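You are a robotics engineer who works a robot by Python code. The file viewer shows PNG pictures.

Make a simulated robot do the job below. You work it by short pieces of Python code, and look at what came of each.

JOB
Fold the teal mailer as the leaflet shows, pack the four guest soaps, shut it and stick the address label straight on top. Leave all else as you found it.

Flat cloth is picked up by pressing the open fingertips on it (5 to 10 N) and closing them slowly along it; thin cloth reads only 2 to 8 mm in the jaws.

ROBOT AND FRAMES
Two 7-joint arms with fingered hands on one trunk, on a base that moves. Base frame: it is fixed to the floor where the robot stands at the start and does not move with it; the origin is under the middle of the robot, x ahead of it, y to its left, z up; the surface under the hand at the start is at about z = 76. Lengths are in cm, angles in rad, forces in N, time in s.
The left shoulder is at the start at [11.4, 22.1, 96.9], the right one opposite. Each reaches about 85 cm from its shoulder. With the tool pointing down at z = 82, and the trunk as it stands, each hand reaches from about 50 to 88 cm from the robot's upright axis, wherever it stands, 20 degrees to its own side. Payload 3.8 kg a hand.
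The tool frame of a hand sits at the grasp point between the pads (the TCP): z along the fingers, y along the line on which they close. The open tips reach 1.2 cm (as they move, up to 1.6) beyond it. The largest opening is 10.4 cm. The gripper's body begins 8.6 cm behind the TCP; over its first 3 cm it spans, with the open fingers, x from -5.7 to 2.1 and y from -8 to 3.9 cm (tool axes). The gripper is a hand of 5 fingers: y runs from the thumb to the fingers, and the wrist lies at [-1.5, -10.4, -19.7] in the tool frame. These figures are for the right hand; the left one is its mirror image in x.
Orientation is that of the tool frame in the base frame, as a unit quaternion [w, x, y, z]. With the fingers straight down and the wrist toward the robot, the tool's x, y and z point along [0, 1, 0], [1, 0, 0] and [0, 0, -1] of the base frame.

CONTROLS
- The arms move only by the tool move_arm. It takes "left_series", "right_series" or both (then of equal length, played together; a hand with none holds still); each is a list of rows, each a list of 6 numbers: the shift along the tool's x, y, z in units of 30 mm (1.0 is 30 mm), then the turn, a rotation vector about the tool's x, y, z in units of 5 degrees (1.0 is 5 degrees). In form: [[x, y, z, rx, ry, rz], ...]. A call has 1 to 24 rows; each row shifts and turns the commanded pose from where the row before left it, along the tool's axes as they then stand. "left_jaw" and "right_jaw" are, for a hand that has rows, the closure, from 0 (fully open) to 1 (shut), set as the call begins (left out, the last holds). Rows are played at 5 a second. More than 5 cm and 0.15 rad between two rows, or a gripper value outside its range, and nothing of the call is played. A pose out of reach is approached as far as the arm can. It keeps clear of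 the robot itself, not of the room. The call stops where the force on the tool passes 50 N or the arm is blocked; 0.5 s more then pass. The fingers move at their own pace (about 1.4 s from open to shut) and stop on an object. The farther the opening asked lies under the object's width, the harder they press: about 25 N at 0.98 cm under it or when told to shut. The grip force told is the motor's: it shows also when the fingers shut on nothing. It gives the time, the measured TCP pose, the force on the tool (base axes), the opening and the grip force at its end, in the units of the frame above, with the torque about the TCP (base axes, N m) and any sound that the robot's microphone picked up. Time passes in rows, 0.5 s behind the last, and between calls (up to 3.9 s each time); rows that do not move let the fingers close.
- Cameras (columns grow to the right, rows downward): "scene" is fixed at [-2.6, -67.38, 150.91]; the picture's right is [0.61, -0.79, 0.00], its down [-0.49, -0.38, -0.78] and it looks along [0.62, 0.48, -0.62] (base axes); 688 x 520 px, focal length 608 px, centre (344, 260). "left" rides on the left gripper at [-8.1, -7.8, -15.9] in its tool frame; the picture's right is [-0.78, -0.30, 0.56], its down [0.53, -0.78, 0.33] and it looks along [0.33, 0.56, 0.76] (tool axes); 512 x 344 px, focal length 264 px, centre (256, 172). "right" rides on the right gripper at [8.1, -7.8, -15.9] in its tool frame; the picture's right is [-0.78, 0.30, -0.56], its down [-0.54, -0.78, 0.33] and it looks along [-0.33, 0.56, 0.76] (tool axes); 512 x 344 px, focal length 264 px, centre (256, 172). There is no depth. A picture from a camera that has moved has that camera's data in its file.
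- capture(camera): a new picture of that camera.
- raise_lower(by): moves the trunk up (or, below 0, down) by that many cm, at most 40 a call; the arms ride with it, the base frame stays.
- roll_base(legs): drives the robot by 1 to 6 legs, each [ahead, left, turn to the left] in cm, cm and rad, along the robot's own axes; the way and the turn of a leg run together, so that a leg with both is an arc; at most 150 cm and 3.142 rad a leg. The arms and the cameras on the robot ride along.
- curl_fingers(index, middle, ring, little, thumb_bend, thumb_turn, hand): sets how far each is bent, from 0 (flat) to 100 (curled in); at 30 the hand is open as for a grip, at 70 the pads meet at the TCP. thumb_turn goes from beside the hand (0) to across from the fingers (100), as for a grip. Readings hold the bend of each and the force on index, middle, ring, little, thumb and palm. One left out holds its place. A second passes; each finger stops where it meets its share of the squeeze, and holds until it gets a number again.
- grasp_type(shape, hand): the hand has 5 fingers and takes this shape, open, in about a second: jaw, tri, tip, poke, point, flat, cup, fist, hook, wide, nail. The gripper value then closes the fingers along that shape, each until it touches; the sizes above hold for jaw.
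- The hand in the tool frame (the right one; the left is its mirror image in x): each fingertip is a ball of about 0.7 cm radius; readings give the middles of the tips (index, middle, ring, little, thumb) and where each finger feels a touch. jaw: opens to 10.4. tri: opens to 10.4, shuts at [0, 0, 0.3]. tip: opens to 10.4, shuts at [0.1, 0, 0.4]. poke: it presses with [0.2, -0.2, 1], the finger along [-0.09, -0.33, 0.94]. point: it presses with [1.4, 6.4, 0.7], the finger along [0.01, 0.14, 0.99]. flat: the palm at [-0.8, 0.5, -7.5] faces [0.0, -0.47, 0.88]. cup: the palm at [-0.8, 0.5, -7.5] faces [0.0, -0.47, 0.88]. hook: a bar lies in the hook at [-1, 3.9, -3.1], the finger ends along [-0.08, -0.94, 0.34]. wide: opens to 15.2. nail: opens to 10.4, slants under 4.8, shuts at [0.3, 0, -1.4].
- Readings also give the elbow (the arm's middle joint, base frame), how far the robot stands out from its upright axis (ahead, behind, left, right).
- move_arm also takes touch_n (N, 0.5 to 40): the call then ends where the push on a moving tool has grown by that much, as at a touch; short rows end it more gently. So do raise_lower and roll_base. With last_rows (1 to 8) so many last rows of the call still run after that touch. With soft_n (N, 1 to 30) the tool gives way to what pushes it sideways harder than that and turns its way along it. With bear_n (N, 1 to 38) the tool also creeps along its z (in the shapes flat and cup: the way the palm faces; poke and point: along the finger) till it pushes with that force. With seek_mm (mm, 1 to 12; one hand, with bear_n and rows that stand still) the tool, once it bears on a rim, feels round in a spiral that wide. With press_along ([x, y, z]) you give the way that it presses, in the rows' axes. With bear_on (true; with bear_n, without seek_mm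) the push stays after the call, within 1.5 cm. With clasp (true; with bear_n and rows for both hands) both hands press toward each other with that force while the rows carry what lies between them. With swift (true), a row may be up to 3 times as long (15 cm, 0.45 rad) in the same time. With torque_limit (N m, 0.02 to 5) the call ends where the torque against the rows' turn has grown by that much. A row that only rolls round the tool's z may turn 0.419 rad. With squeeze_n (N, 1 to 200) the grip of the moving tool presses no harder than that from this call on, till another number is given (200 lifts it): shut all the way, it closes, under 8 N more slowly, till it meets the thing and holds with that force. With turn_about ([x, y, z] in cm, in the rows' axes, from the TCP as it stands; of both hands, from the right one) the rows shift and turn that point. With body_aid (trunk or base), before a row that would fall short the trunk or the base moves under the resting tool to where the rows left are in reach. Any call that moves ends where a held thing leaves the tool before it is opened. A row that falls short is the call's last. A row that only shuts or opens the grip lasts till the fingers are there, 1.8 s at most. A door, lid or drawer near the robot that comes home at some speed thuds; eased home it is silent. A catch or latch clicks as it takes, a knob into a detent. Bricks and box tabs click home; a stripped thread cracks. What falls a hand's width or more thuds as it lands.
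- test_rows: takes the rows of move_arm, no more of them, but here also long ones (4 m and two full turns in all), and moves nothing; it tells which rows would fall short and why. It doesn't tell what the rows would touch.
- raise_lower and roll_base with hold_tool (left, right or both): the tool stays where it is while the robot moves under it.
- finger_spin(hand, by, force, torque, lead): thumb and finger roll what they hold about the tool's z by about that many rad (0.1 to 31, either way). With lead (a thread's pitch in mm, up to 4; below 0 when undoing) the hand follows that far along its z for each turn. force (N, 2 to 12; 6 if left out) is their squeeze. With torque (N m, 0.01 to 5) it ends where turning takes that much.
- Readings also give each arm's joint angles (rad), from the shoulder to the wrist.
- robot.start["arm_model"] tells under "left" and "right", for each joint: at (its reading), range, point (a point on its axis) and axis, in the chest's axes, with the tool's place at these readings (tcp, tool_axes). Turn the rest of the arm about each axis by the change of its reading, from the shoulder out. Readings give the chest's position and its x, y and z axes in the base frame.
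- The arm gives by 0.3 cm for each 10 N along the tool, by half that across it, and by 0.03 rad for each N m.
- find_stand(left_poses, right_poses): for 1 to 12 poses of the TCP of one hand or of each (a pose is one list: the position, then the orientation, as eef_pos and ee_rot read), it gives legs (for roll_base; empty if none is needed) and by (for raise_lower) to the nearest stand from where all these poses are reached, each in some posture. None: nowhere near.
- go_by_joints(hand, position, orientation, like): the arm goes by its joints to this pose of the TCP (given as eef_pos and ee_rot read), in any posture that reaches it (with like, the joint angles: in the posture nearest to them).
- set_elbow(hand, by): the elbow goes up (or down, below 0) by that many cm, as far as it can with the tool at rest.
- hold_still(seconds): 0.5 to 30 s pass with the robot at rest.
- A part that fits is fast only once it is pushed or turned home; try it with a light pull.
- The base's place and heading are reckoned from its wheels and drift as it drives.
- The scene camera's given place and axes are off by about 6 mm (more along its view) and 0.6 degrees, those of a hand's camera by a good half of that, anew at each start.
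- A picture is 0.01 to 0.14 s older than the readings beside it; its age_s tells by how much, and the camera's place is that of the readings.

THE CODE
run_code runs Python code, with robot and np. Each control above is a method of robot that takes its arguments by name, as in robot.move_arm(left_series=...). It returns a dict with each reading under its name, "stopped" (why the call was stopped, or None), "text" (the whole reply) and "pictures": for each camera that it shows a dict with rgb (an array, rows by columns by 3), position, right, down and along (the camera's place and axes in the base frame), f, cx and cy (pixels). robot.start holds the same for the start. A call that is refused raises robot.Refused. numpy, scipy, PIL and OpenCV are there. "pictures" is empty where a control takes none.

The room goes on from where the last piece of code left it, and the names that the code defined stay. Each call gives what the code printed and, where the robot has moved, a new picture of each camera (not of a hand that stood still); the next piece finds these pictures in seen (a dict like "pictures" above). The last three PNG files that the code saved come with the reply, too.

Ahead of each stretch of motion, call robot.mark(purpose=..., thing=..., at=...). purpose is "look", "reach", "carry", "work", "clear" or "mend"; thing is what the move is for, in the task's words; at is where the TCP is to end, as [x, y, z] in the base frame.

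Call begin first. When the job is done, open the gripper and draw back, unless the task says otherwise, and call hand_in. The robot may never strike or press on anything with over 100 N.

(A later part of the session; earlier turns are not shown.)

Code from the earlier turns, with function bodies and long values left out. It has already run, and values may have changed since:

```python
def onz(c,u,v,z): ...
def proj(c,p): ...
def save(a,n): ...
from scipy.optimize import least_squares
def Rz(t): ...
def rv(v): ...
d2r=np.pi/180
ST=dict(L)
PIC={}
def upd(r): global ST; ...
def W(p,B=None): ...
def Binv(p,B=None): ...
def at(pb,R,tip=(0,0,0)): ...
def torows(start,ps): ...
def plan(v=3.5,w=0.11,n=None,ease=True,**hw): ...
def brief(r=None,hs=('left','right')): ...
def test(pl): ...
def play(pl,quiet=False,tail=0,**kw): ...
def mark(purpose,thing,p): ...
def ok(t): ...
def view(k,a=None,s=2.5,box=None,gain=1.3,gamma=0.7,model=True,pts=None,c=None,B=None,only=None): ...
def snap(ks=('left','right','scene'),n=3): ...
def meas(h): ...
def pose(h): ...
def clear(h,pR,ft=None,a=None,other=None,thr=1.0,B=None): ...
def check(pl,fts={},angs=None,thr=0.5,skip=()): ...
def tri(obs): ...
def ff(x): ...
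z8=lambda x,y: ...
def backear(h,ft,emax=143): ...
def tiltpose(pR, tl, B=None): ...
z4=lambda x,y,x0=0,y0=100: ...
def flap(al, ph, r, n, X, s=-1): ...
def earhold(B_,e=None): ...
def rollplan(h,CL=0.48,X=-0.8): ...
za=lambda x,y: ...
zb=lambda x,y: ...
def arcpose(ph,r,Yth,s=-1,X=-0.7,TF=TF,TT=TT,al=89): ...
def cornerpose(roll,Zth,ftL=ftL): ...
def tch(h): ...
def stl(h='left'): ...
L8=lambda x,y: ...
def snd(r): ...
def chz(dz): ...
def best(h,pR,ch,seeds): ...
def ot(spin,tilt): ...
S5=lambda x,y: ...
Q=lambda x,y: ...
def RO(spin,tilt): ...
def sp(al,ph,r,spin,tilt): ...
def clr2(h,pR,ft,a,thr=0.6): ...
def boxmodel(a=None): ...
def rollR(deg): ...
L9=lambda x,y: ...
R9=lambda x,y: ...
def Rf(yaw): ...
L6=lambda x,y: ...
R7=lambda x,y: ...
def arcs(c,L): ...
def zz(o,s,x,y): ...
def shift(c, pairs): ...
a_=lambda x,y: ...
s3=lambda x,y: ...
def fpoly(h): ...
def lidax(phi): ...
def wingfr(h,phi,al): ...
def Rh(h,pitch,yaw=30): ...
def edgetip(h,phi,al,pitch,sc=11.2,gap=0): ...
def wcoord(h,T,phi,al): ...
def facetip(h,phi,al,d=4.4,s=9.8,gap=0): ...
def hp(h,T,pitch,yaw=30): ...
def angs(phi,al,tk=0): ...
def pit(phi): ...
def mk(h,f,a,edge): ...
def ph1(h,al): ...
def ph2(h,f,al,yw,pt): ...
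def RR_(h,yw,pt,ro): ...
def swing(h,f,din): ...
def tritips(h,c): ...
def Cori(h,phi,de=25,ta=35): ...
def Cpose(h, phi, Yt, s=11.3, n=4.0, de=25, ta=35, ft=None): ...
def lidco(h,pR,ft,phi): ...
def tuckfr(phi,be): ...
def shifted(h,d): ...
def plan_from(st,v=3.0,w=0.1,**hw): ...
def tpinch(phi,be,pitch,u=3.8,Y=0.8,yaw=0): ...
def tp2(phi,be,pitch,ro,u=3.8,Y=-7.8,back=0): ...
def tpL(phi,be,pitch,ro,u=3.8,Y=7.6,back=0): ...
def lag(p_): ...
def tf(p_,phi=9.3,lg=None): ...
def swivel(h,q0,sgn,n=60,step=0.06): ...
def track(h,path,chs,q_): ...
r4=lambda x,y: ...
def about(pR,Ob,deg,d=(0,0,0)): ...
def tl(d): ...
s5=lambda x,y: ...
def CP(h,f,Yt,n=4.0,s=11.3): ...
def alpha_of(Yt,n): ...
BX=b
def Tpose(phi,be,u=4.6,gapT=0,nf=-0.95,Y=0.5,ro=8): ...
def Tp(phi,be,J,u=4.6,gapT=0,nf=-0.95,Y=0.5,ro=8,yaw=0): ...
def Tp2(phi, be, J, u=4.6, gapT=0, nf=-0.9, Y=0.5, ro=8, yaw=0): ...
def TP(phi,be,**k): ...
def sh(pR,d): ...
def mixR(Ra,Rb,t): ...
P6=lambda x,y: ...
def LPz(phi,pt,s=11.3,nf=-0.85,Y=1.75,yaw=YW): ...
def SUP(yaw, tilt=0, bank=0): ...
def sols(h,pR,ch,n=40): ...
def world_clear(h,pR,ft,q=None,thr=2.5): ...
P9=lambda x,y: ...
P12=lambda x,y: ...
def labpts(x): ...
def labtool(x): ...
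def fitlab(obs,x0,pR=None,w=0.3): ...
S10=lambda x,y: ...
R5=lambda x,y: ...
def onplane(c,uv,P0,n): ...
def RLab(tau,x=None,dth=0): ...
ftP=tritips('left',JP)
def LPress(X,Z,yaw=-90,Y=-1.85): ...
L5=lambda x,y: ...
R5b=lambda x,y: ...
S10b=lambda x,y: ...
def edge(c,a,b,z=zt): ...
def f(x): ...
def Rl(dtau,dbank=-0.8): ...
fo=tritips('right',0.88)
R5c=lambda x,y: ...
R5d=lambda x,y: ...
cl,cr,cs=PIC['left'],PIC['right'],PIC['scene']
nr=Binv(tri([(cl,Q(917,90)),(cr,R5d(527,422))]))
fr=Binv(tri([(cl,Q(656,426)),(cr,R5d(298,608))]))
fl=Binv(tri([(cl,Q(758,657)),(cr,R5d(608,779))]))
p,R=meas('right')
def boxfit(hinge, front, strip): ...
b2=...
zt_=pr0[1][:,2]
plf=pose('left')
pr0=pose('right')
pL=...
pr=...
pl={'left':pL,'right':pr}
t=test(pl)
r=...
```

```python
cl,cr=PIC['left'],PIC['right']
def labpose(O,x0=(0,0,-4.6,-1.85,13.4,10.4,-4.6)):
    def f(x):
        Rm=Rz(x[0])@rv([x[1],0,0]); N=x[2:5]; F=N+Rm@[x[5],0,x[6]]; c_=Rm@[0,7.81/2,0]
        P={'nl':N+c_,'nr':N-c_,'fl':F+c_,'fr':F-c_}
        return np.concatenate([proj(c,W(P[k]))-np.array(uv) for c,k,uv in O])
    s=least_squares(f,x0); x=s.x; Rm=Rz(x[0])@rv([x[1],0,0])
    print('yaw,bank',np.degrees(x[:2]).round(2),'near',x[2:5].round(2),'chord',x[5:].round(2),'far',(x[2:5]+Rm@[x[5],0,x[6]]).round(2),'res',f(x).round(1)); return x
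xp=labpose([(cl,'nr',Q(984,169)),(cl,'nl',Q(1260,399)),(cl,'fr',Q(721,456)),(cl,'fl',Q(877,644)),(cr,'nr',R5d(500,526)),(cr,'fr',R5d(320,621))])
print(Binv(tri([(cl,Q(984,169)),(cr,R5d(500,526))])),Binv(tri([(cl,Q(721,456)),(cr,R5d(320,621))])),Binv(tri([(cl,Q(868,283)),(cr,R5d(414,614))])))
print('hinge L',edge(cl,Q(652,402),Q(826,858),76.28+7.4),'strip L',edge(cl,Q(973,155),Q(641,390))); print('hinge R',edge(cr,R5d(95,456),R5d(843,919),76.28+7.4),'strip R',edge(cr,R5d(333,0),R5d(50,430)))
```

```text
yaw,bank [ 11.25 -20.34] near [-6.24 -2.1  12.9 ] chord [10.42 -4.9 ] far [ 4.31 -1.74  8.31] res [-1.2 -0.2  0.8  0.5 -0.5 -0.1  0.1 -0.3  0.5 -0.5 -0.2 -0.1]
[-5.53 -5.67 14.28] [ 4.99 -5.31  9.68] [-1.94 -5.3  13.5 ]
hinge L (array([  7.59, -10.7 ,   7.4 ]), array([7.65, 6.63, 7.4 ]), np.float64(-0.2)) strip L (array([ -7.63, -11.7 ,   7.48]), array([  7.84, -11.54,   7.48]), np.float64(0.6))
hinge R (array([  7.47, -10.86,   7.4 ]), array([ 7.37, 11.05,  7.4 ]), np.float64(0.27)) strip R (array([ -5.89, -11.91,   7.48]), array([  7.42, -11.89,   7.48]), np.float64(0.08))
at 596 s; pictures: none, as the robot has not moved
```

```python
p,R=meas('right'); Nt=R.T@(W(xp[2:5])-p); Rb=Rz(BX['th']); Rm=Rz(xp[0])@rv([xp[1],0,0])
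Rsq=Rb@rv([0,-1.5*d2r,0])@Rm.T@Rb.T@R
HV=at((-4.75,-1.85,13.45),Rsq,Nt); ftS=np.array(ST['right_fingertips'])
print(Nt,Binv(HV[0]),(HV[0]+HV[1]@np.array([-1.5,-10.4,-19.7])).round(1))
w2=at((-5.2,-1.85,11.1),Rb@rv([0,8*d2r,0])@Rb.T@Rsq,Nt); print('laid',clear('right',w2,ftS,None,None,1.5),'open',clear('right',w2,fo,None,None,1.5))
pr=plan(v=0.5,w=0.07,right=[HV])['right']; pL=plan(n=len(pr),left=[LPress(4.2,13.0,Y=-1.85)])['left']
pl={'right':pr,'left':pL}; check(pl,{'right':ftS,'left':ftP},None,1.5); t=test(pl)
print(robot.test_rows(right_series=torows(pose('right'),[HV,w2]))['text'])
```

```text
[-0.3   0.44 -0.08] [-4.59 -2.28 13.73] [ 21.8   7.5 106.3]
laid {} open {'f0-F': 1.2, 'f0-lid': 1.4, 'f0-tuck': 1.4}
check right {}
check left {}
test 7 rows: every row is in reach
left fingertips at the last pose, as now bent (base frame): [[44.9, 7.2, 89.9], [46.7, 7.2, 89.9], [48.1, 10.7, 95.8], [49.2, 10.9, 96.5], [45.5, 12.7, 90.0]]
right fingertips at the last pose, as now bent (base frame): [[37.0, 8.3, 89.3], [36.9, 10.2, 89.3], [31.6, 11.3, 93.4], [31.2, 12.4, 94.0], [37.3, 8.9, 90.4]]
every row is in reach
right fingertips at the last pose, as now bent (base frame): [[36.5, 8.3, 86.9], [36.4, 10.2, 86.9], [31.7, 11.3, 91.7], [31.4, 12.4, 92.4], [37.0, 8.9, 88.0]]
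at 596 s; pictures: scene
```

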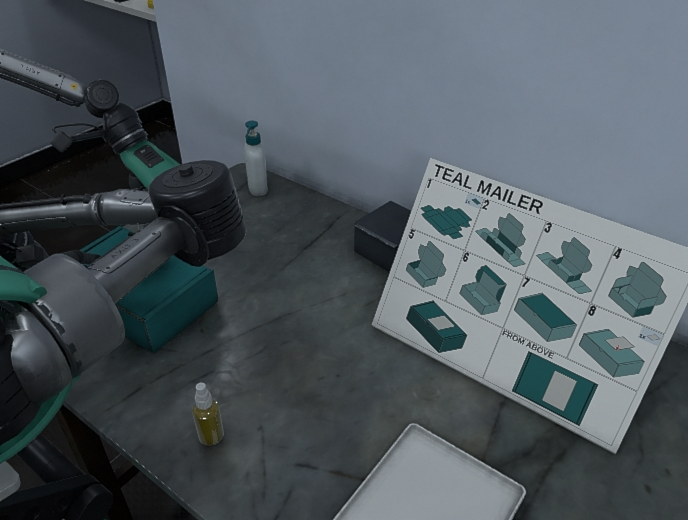

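```python
mark('mend','address label',HV[0])
r=play(pl); print(ST['right_fingertips'],ST['right_gripper_force'])
snap()
save(view('left',s=5,box=(250,40,512,300),model=False,gain=1.2),'l.png'); save(view('right',s=5,box=(100,60,330,300),model=False),'r.png')
```

```text
t 599.0 stopped: None
  right B [-4.59 -2.27 13.9 ] F [0.0, 0.1, -0.3] T [0.0, -0.05, -0.02] gap 0.02 ff [1.2, 0.8, 0.0, 0.0, 2.3, 0.1] q [1.7, 0.11, -1.69, 2.19, 0.83, -1.65, -0.84]
  left B [ 4.12 -1.84 13.88] F [0.1, 0.3, -0.6] T [0.04, 0.0, 0.0] gap 3.98 ff [0.1, 0.1, 0.1, 0.1, 0.0, 0.0] q [-0.66, 2.4, 0.65, 1.92, -0.49, 0.66, 2.0]
   ['right_touch: [[0.68, -0.06, 0.48], [-1.09, 0.57, 0.29], -, -, [0.26, 0.14, 0.32]]', "left joints allow a turn about the tool's z of: [1.047, -0.524]", "right joints allow a turn about the tool's z of: [3.84, -1.222]", 'stops so far: 1, the hardest at 52 N']
[[0.94, 0.47, 0.37], [-0.85, 1.08, 0.26], [-2.48, -0.64, -6.09], [-3.7, -0.76, -6.69], [-0.04, -0.54, 0.33]] 3.4
at 599 s; pictures: scene, right, left, l.png, r.png
```

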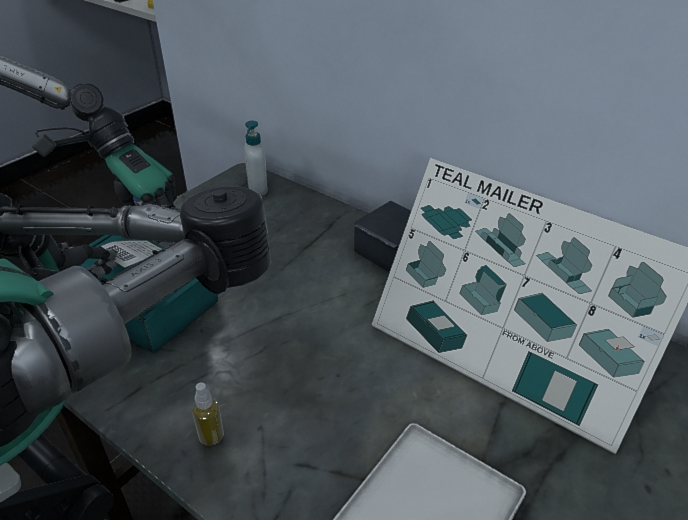

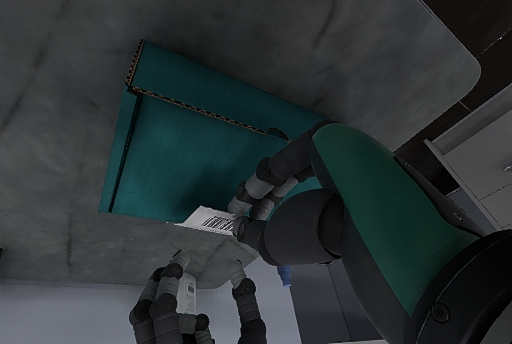

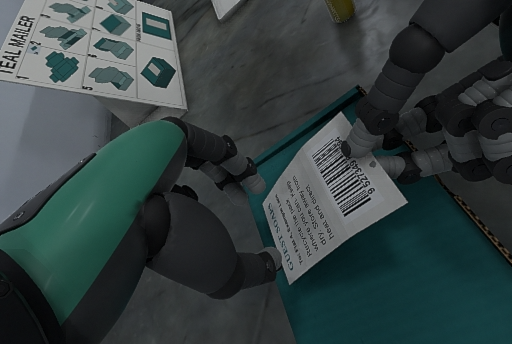

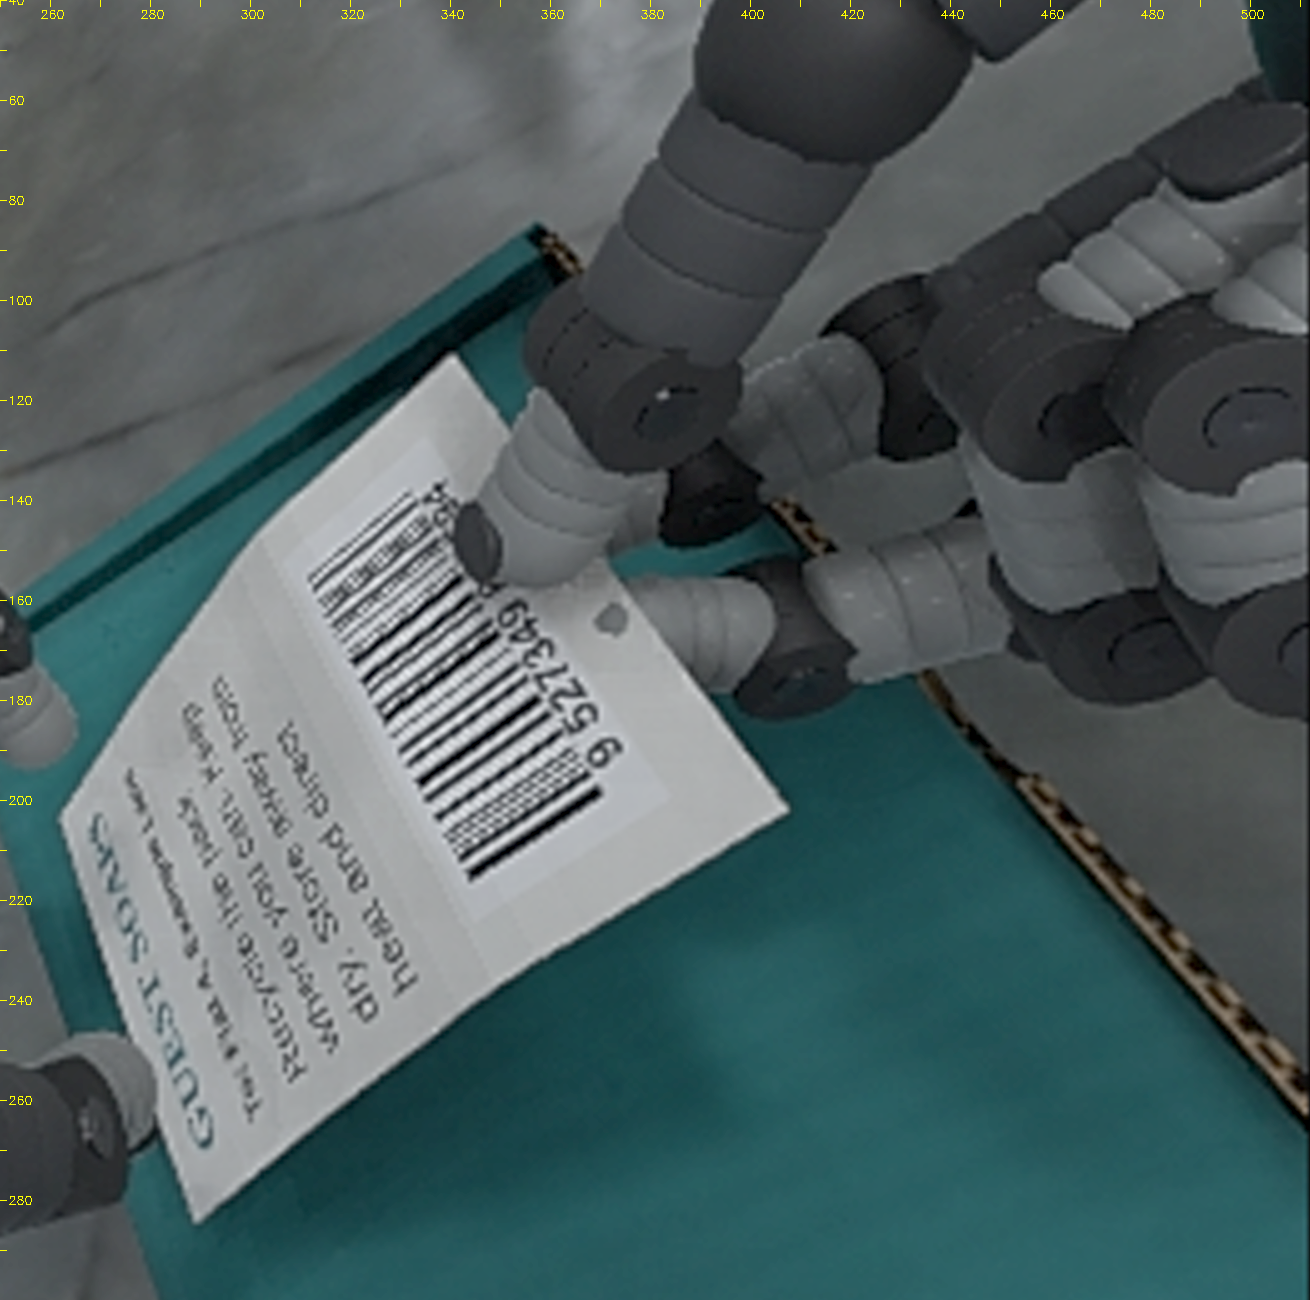

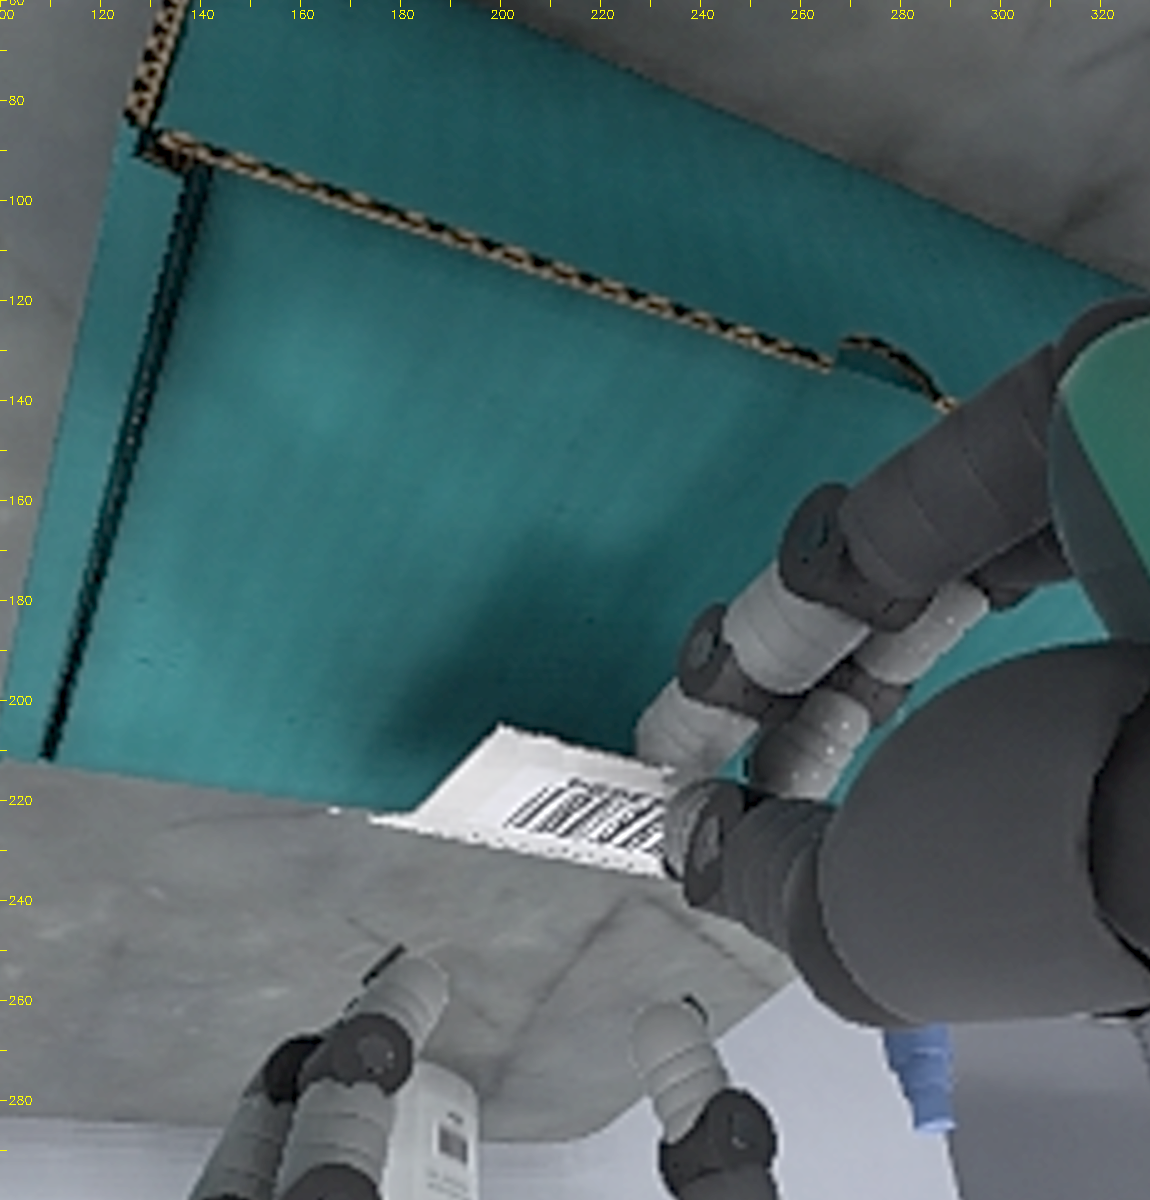

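```python
cl,cr=PIC['left'],PIC['right']; L5b=lambda x,y:(250+x/5,40+y/5)
xp=labpose([(cl,'nr',L5b(454,350)),(cl,'nl',L5b(791,809)),(cl,'fr',L5b(57,818)),(cl,'fl',L5b(196,1225)),(cr,'nr',R5c(499,723)),(cr,'fr',R5c(325,809))])
print('hinge L',edge(cl,L5b(0,850),L5b(160,1298),76.28+7.4),'strip L',edge(cl,L5b(535,222),L5b(15,598)),'front L',edge(cl,L5b(550,235),L5b(1305,1105),76.28+7.35))
print('hinge R',edge(cr,R5c(48,762),R5c(325,806),76.28+7.4),'strip R',edge(cr,R5c(122,130),R5c(0,715)),'front R',edge(cr,R5c(165,140),R5c(825,362),76.28+7.35))
```

```text
yaw,bank [-0.55  3.5 ] near [-4.73 -2.07 13.73] chord [10.59 -4.92] far [ 5.86 -1.87  8.82] res [ 1.3  0.3  0.3  0.3  1.2  0.2 -0.3  0.2 -1.7  0.8 -0.6  0.6]
hinge L (array([ 8.  , -6.61,  7.4 ]), array([7.78, 2.52, 7.4 ]), np.float64(1.36)) strip L (array([ -7.54, -11.96,   7.48]), array([  5.55, -11.86,   7.48]), np.float64(0.43)) front L (array([ -7.61, -11.59,   7.35]), array([-7.66,  5.83,  7.35]), np.float64(0.15))
hinge R (array([  7.29, -10.94,   7.4 ]), array([ 7.47, -5.37,  7.4 ]), np.float64(-1.85)) strip R (array([ -7.84, -12.03,   7.48]), array([  5.76, -11.95,   7.48]), np.float64(0.33)) front R (array([ -7.82, -11.53,   7.35]), array([-7.93, -1.38,  7.35]), np.float64(0.63))
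at 599 s; pictures: none, as the robot has not moved
```

```python
p,R=meas('right'); Nt=R.T@(W(xp[2:5])-p); Rb=Rz(BX['th'])
Rsq=Rb@Rz(0.7*d2r)@rv([-3.0*d2r,0,0])@Rb.T@R
def Rt_(d): return Rb@rv([0,d*d2r,0])@Rb.T@Rsq
w0=at((-4.73,-1.88,13.0),Rsq,Nt); w1=at((-4.73,-1.88,12.2),Rsq,Nt); w15=at((-5.1,-1.88,11.2),Rt_(5),Nt); w2=at((-5.27,-1.88,10.35),Rt_(11),Nt)
fo=tritips('right',0.9)
print('laid',clear('right',w2,ftS,None,None,1.5),'open',clear('right',w2,fo,None,None,1.5))
pr=plan(v=0.55,w=0.04,right=[w0,w1,w15,w2])['right']; pL=plan(n=len(pr),left=[LPress(4.1,10.0,Y=-1.85)])['left']
pl={'right':pr,'left':pL}; check(pl,{'right':ftS,'left':ftP},None,0.6); t=test(pl)
if ok(t) and not clear('right',w2,fo,None,None,0.3):
    mark('mend','address label',w2[0])
    r=play(pl)
    snap()
    save(view('left',s=5,box=(225,40,487,300),model=False,gain=1.2),'l.png'); save(view('right',s=5,box=(70,70,300,310),model=False),'r.png')
```

```text
laid {'f1-F': 0.9, 'f0-F': 1.1, 'f1-lid': 1.1, 'f1-tuck': 1.1, 'f0-lid': 1.3, 'f0-tuck': 1.3, 'f1t-lid': 1.4} open {'f0-F': 0.5, 'f0-lid': 0.8, 'f0-tuck': 0.8, 'f1-F': 0.9, 'f1-lid': 1.0, 'f0t-lid': 1.0, 'f1-tuck': 1.0, 'f0t-F': 1.2, 'f0t-tuck': 1.2, 'f1t-lid': 1.3}
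check right {}
check left {}
test 9 rows: every row is in reach
left fingertips at the last pose, as now bent (base frame): [[44.9, 7.2, 87.2], [46.7, 7.2, 87.2], [48.1, 10.7, 93.1], [49.2, 10.9, 93.8], [45.5, 12.7, 87.3]]
right fingertips at the last pose, as now bent (base frame): [[36.4, 8.4, 85.9], [36.2, 10.3, 85.8], [31.7, 11.6, 90.8], [31.5, 12.8, 91.4], [36.9, 9.1, 87.0]]
t 601.3 stopped: None
  right B [-5.15 -2.03 10.38] F [0.1, -0.3, 0.8] T [-0.05, 0.0, -0.02] gap 0.02 ff [1.2, 0.8, 0.0, 0.0, 2.3, 0.0] q [1.64, 0.12, -1.67, 2.1, 0.98, -1.58, -0.95]
  left B [ 4.23 -1.9  11.17] F [-0.9, -0.2, 0.0] T [-0.01, -0.02, -0.05] gap 3.98 ff [0.0, 0.0, 0.0, 0.0, 0.0, 0.1] q [-0.72, 2.42, 0.64, 1.92, -0.49, 0.61, 1.96]
   ['right_touch: [[0.66, -0.06, 0.41], [-1.11, 0.52, 0.21], -, -, [0.11, 0.09, 0.34]]', "left joints allow a turn about the tool's z of: [1.047, -0.349]", "right joints allow a turn about the tool's z of: [3.84, -1.396]", 'stops so far: 1, the hardest at 52 N']
at 601 s; pictures: scene, right, left, l.png, r.png
```

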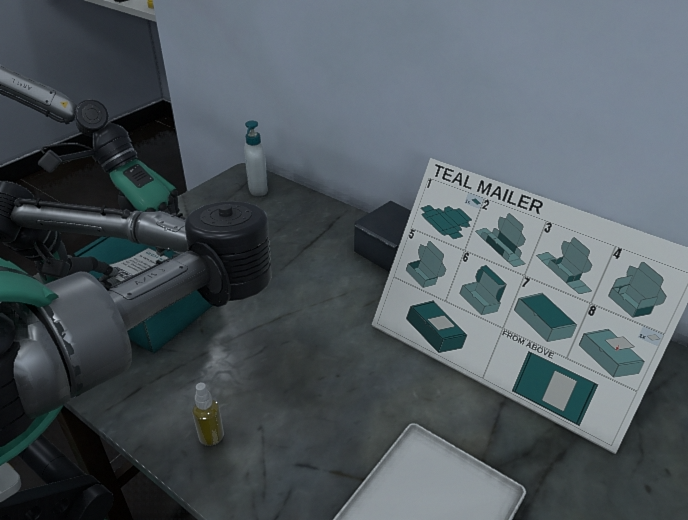

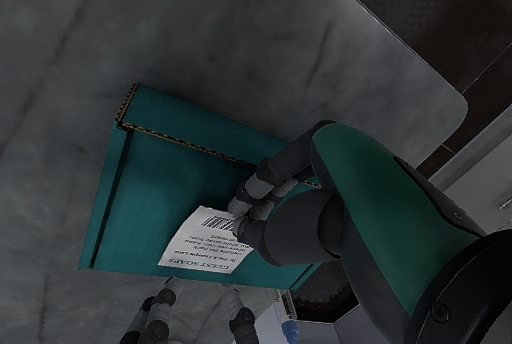

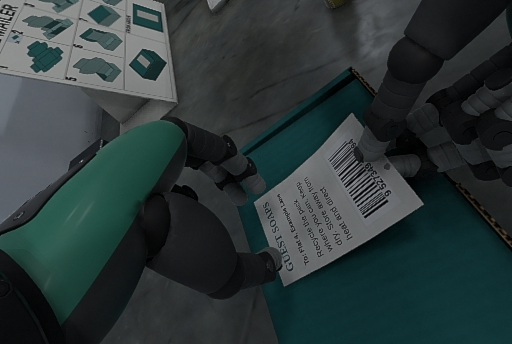

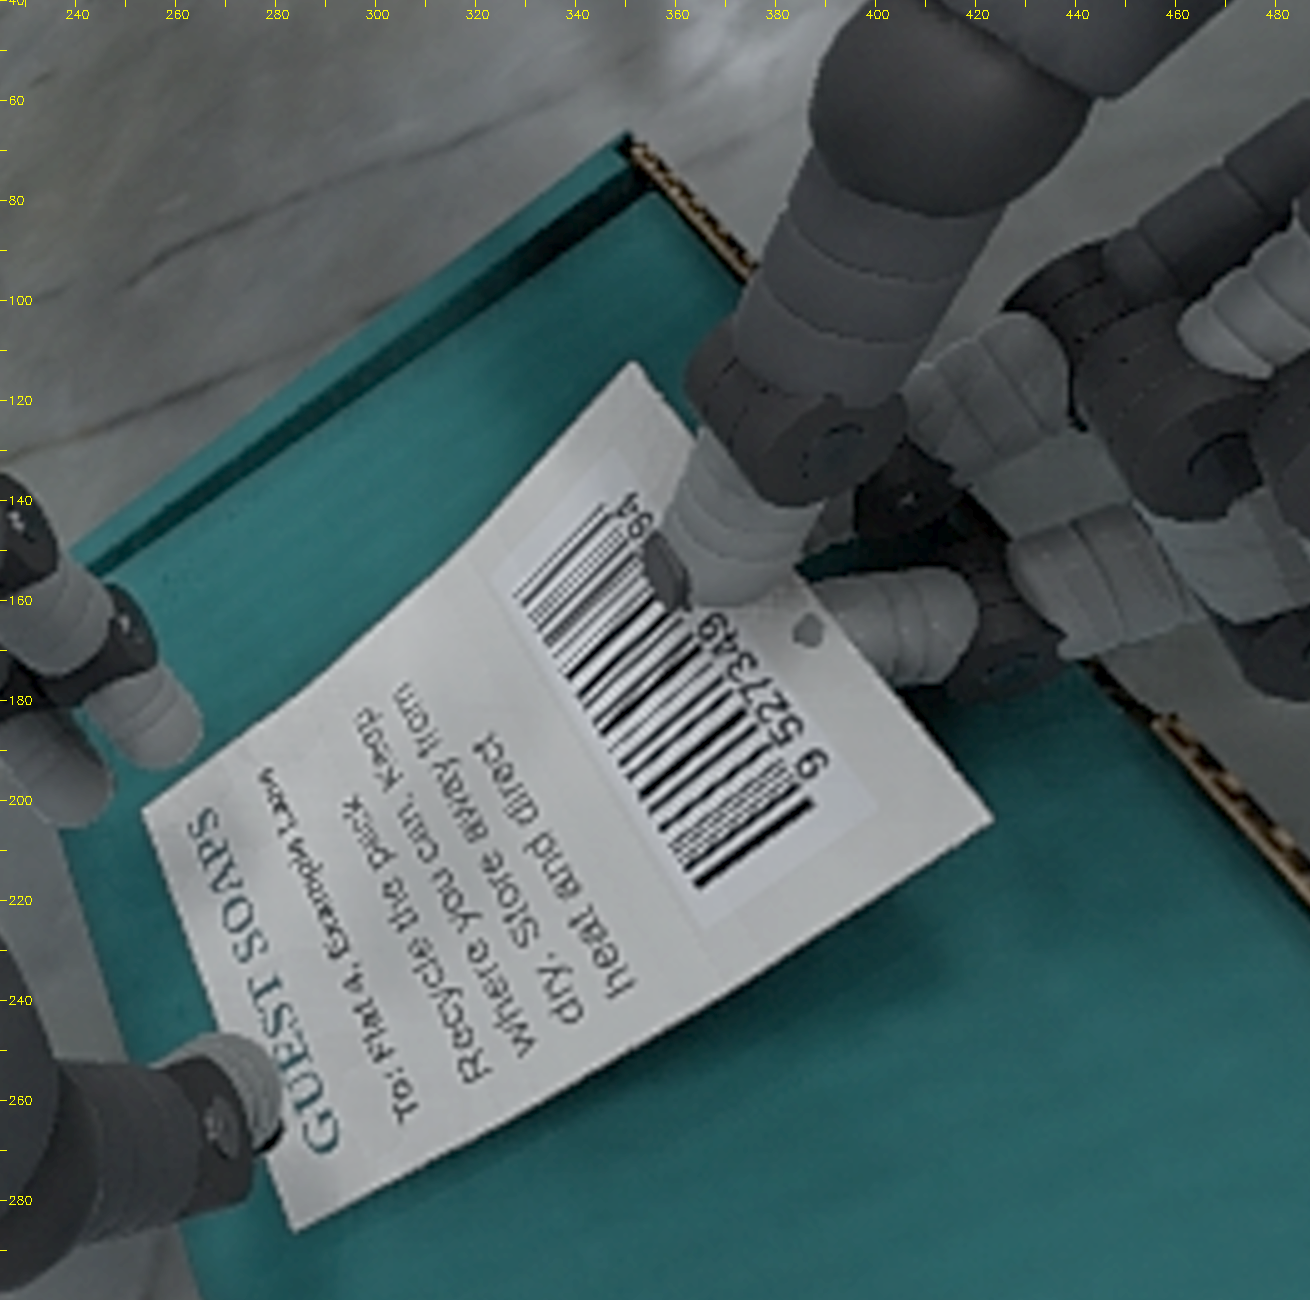

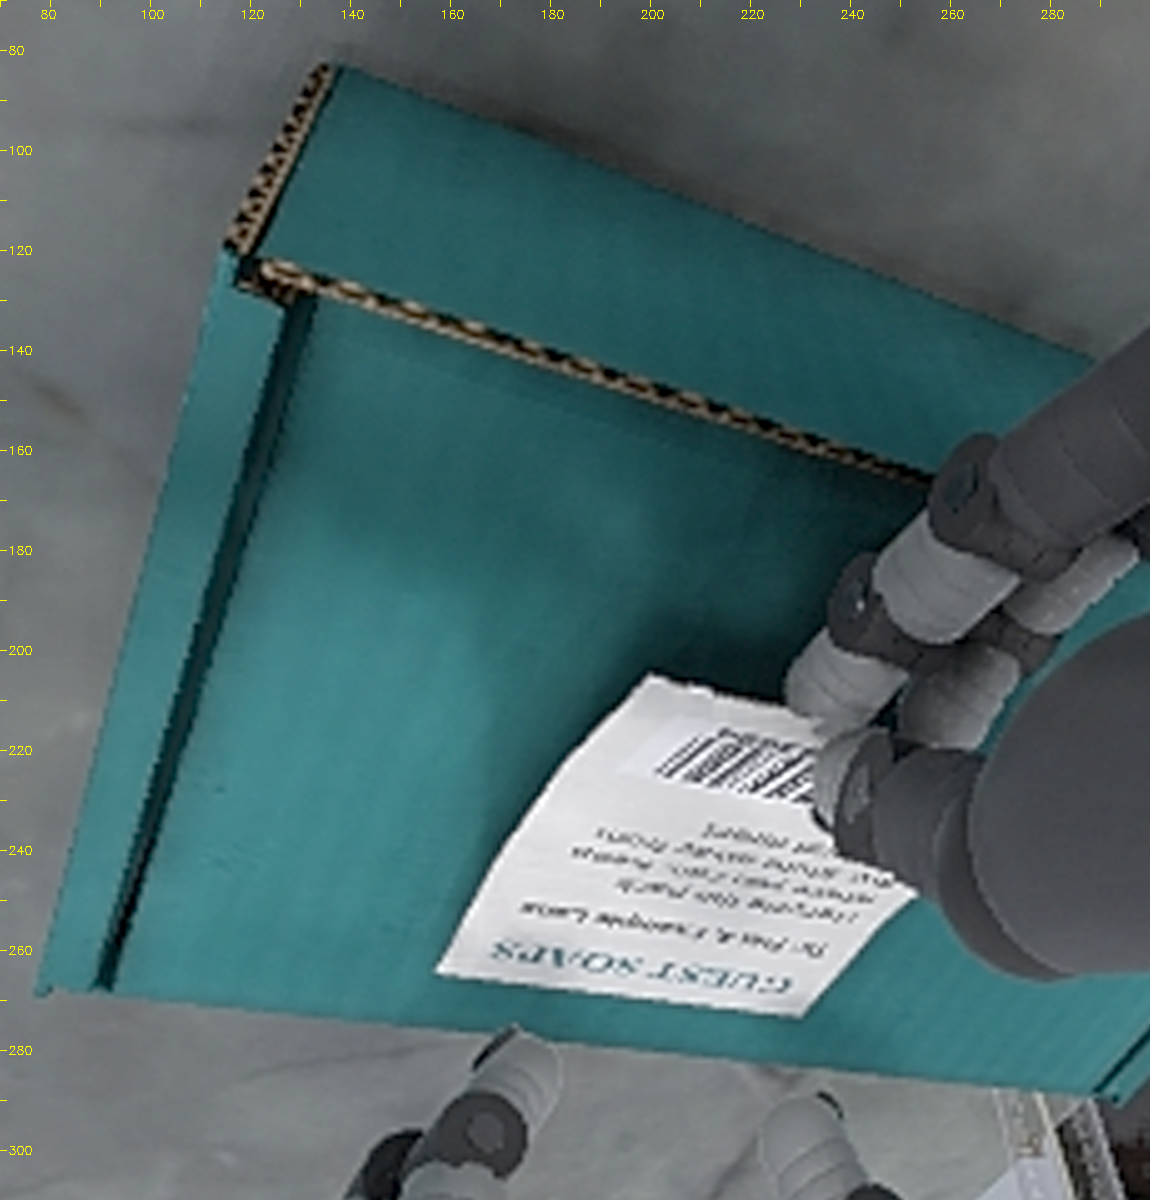

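```python
cl,cr=PIC['left'],PIC['right']; L5c=lambda x,y:(225+x/5,40+y/5); R5e=lambda x,y:(70+x/5,70+y/5)
print('L far',edge(cl,L5c(140,809),L5c(295,1233),76.28+7.3),'hinge',edge(cl,L5c(60,835),L5c(203,1298),76.28+7.3))
print('R far',edge(cr,R5e(434,972),R5e(803,1018),76.28+7.3),'hinge',edge(cr,R5e(105,992),R5e(1095,1093),76.28+7.3))
print('nr',Binv(tri([(cl,L5c(633,359)),(cr,R5e(649,672))])),'fr',Binv(tri([(cl,L5c(140,809)),(cr,R5e(434,972))])),'fl',Binv(tri([(cl,L5c(295,1233)),(cr,R5e(803,1018))])),'h2',Binv(tri([(cl,L5c(295,697)),(cr,R5e(490,862))])))
print(edge(cl,L5c(633,359),L5c(996,820),76.28+10.1))
```

```text
L far (array([ 5.97, -5.63,  7.3 ]), array([5.84, 2.2 , 7.3 ]), np.float64(0.93)) hinge (array([ 7.79, -6.11,  7.3 ]), array([7.74, 2.47, 7.3 ]), np.float64(0.32))
R far (array([ 5.86, -5.57,  7.3 ]), array([5.89, 2.27, 7.3 ]), np.float64(-0.28)) hinge (array([  7.59, -10.9 ,   7.3 ]), array([ 7.48, 11.12,  7.3 ]), np.float64(0.28))
nr [-5.28 -5.66 10.25] fr [ 5.93 -5.59  7.29] fl [5.8  2.21 7.37] h2 [ 2.2  -5.64  7.58]
(array([-5.26, -5.81, 10.1 ]), array([-5.33,  2.05, 10.1 ]), np.float64(0.53))
at 601 s; pictures: none, as the robot has not moved
```

```python
zs=[9.4,8.8,8.3,7.9,7.6,7.4,7.25]
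pL=[LPress(3.9,z,Y=-1.6) for z in zs]
mark('work','address label',pL[-1][0])
r=play({'left':pL},touch_n=5)
r=upd(robot.move_arm(left_series=[[0.]*6]*4,bear_n=9,bear_on=True)); brief(r); print(tch('left'))
mark('clear','address label',pose('right')[0])
r=upd(robot.move_arm(right_series=[[0.]*6]*6,right_jaw=0.9)); brief(r); print(ST['right_fingertips'])
snap(('left','right'))
save(view('left',s=5,box=(225,40,487,300),model=False,gain=1.2),'l.png'); save(view('right',s=5,box=(70,70,300,310),model=False),'r.png')
```

```text
t 603.3 stopped: None
  left B [ 3.75 -1.6   8.5 ] F [0.2, -0.5, -0.4] T [0.0, 0.01, -0.04] gap 3.98 ff [0.0, 0.0, 0.0, 0.0, 0.1, 0.1] q [-0.78, 2.43, 0.62, 1.91, -0.5, 0.56, 1.93]
   ['right_touch: [[0.6, 0.12, 0.42], [-1.09, 0.51, 0.26], -, -, [0.02, 0.09, 0.27]]', "left joints allow a turn about the tool's z of: [0.873, -0.349]", 'stops so far: 1, the hardest at 52 N']
t 604.4 stopped: None
  left B [ 3.79 -1.52  8.3 ] F [-0.9, 1.0, 9.2] T [-0.01, -0.05, 0.0] gap 4.01 ff [1.7, 4.1, 0.0, 0.0, 4.1, 0.0] q [-0.78, 2.43, 0.62, 1.91, -0.5, 0.55, 1.93]
  right B [-5.18 -2.04 10.36] F [0.4, 0.5, -0.2] T [-0.01, 0.02, 0.04] gap 0.02 ff [1.2, 0.8, 0.1, 0.0, 2.2, 0.0] q [1.64, 0.12, -1.67, 2.1, 0.98, -1.58, -0.95]
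   ['left_mean force: [-0.47, 0.15, 8.31]', 'left_still pressing with: 9', 'left_touch: [[-0.57, 2.81, 1.13], [1.31, 2.37, 1.08], -, -, [-0.43, -3.23, 1.19]]', 'right_mean force: [0.97, -0.1, -0.45]', 'right_touch: [[0.75, 0.01, 0.44], [-1.12, 0.59, 0.13], -, -, [0.07, 0.12, 0.34]]', "left joints allow a turn about the tool's z of: [0.873, -0.349]", 'stops so far: 1, the hardest at 52 N']
[[3.2, -4.31, 7.45], [5.08, -3.88, 7.5], None, None, [3.35, 1.73, 7.39]]
t 606.8 stopped: None
  left B [ 3.79 -1.48  8.31] F [-0.6, 0.6, 9.3] T [-0.13, -0.06, 0.0] gap 3.99 ff [0.0, 7.4, 0.0, 0.0, 1.3, 0.0] q [-0.78, 2.42, 0.62, 1.92, -0.5, 0.55, 1.93]
  right B [-5.14 -2.07 10.45] F [0.4, 0.0, 0.1] T [0.01, 0.01, -0.03] gap 1.07 ff [0.1, 0.0, 0.1, 0.0, 0.1, 0.0] q [1.64, 0.12, -1.67, 2.1, 0.98, -1.58, -0.95]
   ['left_mean force: [-0.19, 0.67, 8.88]', 'left_still pressing with: 9', 'left_touch: [-, [1.3, 2.48, 1.13], -, -, [-0.42, -3.11, 1.21]]', 'right_mean force: [0.5, -0.42, -0.22]', "right joints allow a turn about the tool's z of: [3.84, -1.396]", 'stops so far: 1, the hardest at 52 N']
[[0.94, 1.34, 0.44], [-0.9, 1.26, 0.41], [-2.49, -0.69, -5.54], [-3.69, -0.85, -6.16], [-0.08, -1.34, 0.28]]
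at 607 s; pictures: scene, right, left, l.png, r.png
```

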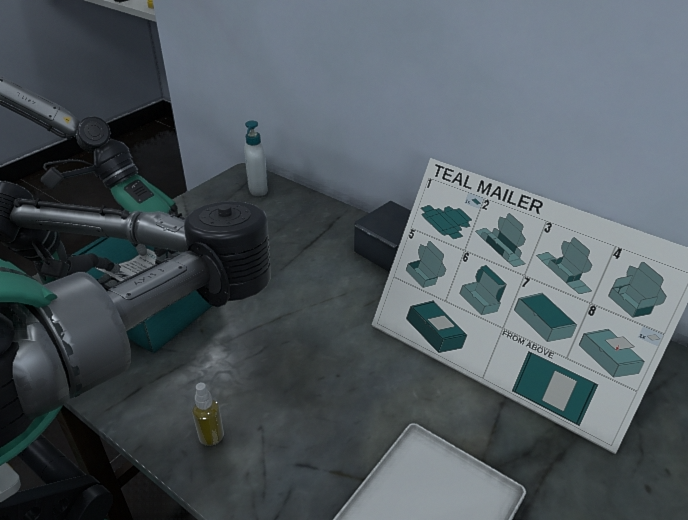

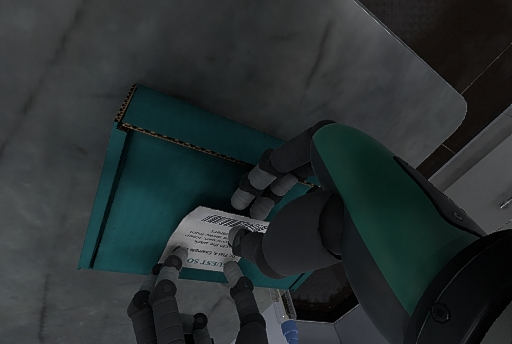

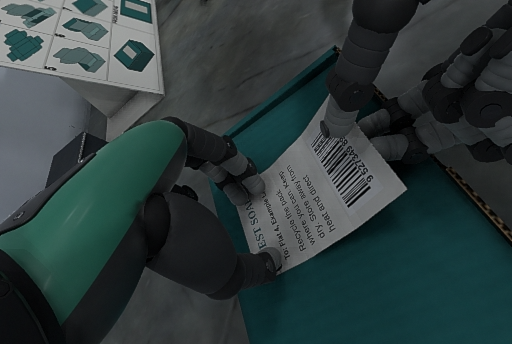

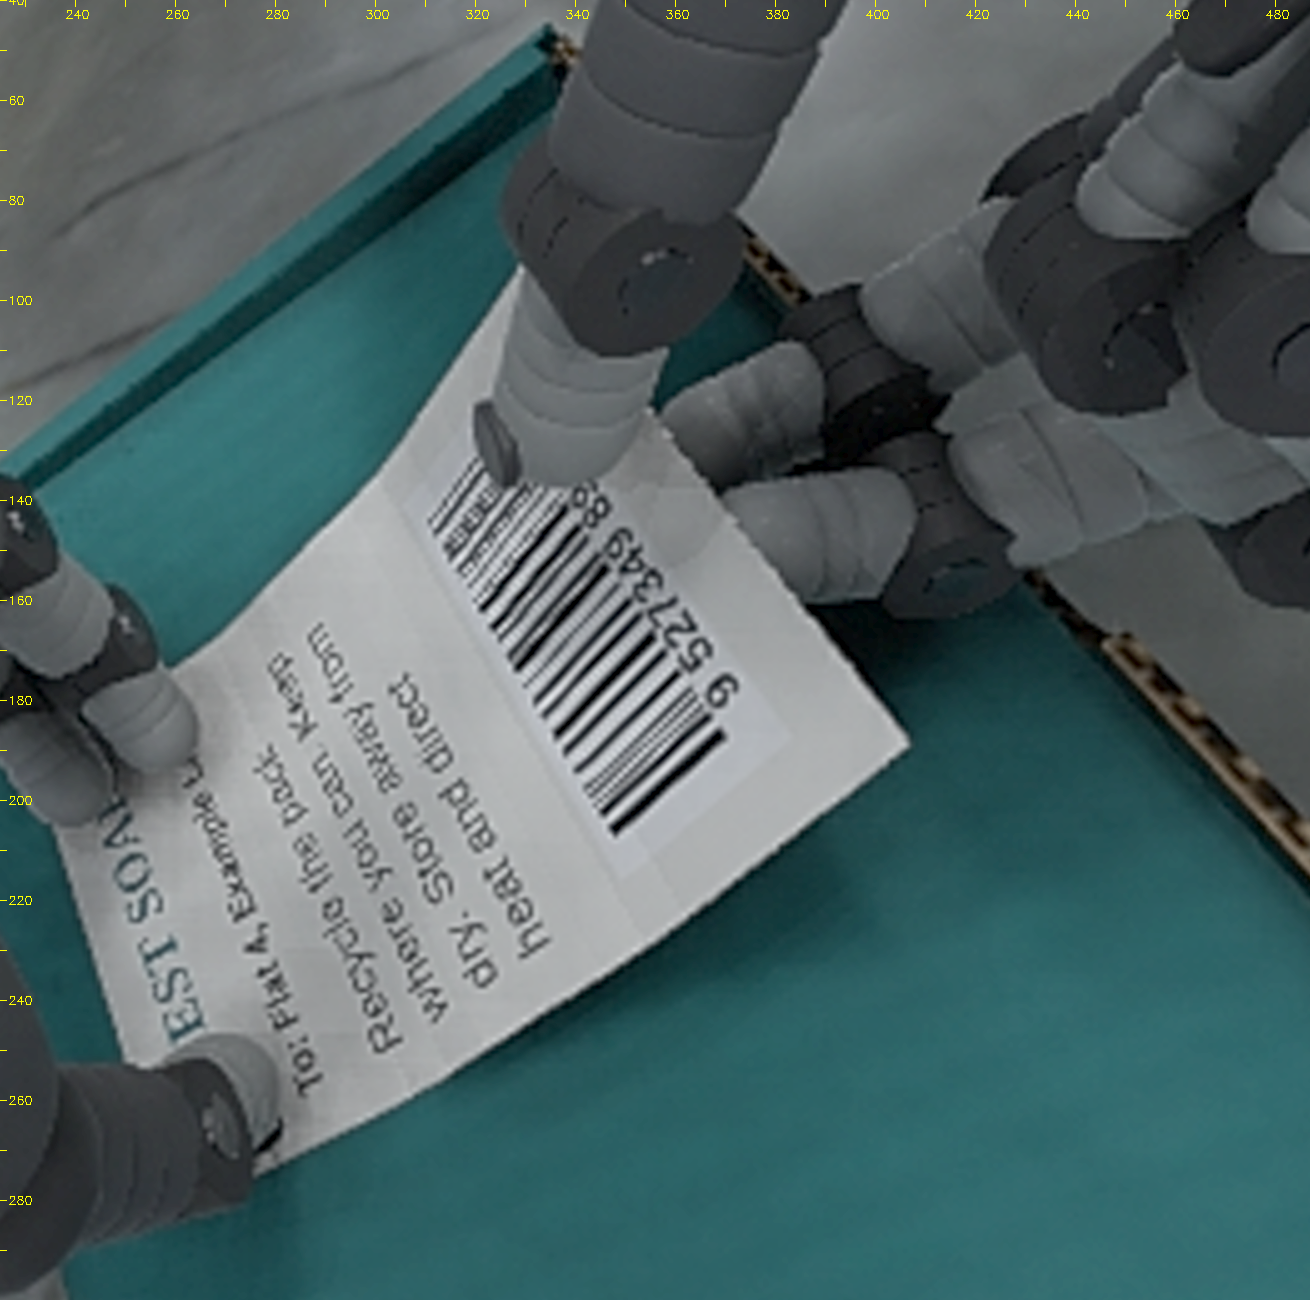

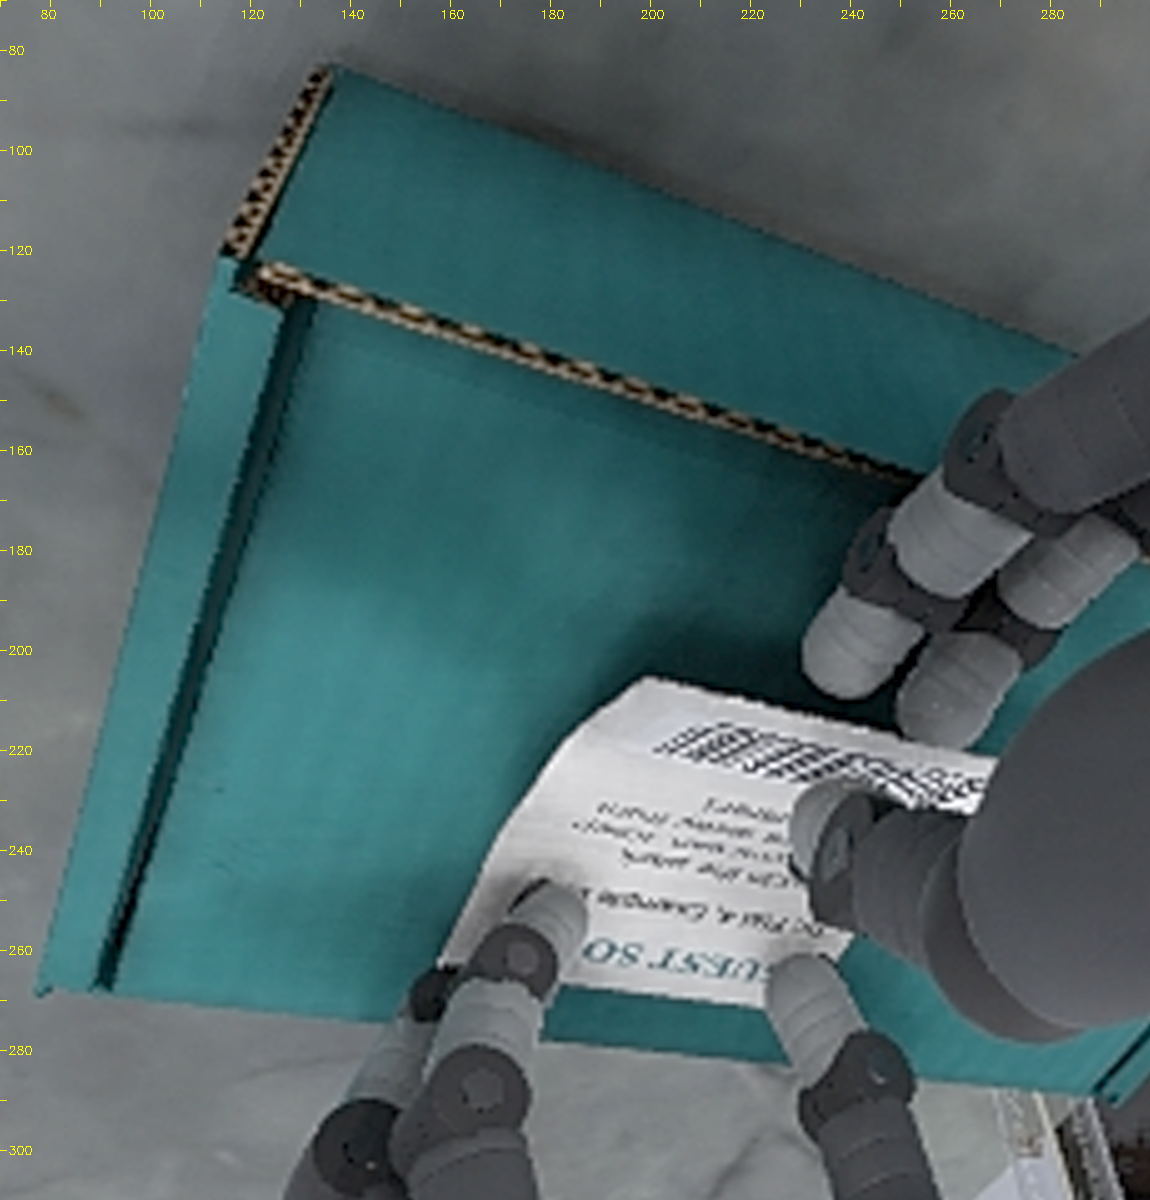

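```python
pr0=pose('right')
path=[sh(pr0,d) for d in ((-0.3,0,0.05),(-0.8,0,0.15),(-1.4,0,0.4),(-2.1,-0.1,0.9),(-2.8,-0.4,1.6),(-3.3,-1.0,2.4))]
pl={'right':path}; check(pl,{},None,0.8); t=test(pl)
if ok(t):
    mark('clear','address label',path[-1][0])
    r=play(pl,touch_n=3); brief(None,('left',))
    snap(('left','right'))
    save(view('left',s=5,box=(225,40,487,300),model=False,gain=1.2),'l.png'); save(view('right',s=5,box=(70,70,300,310),model=False),'r.png')
```

```text
check right {'f0-F': (0.4, 0), 'f1-F': (0.8, 0), 'f0-lid': (0.8, 0), 'f0-tuck': (0.8, 0), 'f0t-F': (0.8, 1)}
test 6 rows: every row is in reach
right fingertips at the last pose, as now bent (base frame): [[32.7, 7.5, 87.6], [33.0, 9.2, 88.1], [28.9, 10.4, 92.9], [28.7, 11.4, 93.7], [34.0, 7.7, 90.0]]
t 609.1 stopped: None
  right B [-8.68 -2.91 12.96] F [-0.1, -0.4, -0.6] T [0.0, 0.01, 0.02] gap 1.07 ff [0.0, 0.1, 0.0, 0.0, 0.0, 0.0] q [1.66, 0.11, -1.62, 2.22, 1.03, -1.67, -0.87]
   ['left_still pressing with: 9', 'left_touch: [-, [1.38, 2.61, 1.21], -, -, -]', "right joints allow a turn about the tool's z of: [0.873, -1.396]", 'stops so far: 1, the hardest at 52 N']
t 609.1 stopped: None
  left B [ 3.8  -1.47  8.32] F [0.3, 0.0, 9.6] T [-0.2, -0.11, -0.01] gap 4.02 ff [0.1, 8.8, 0.1, 0.1, 0.0, 0.1] q [-0.78, 2.42, 0.62, 1.92, -0.5, 0.55, 1.92]
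at 609 s; pictures: scene, right, l.png, r.png
```

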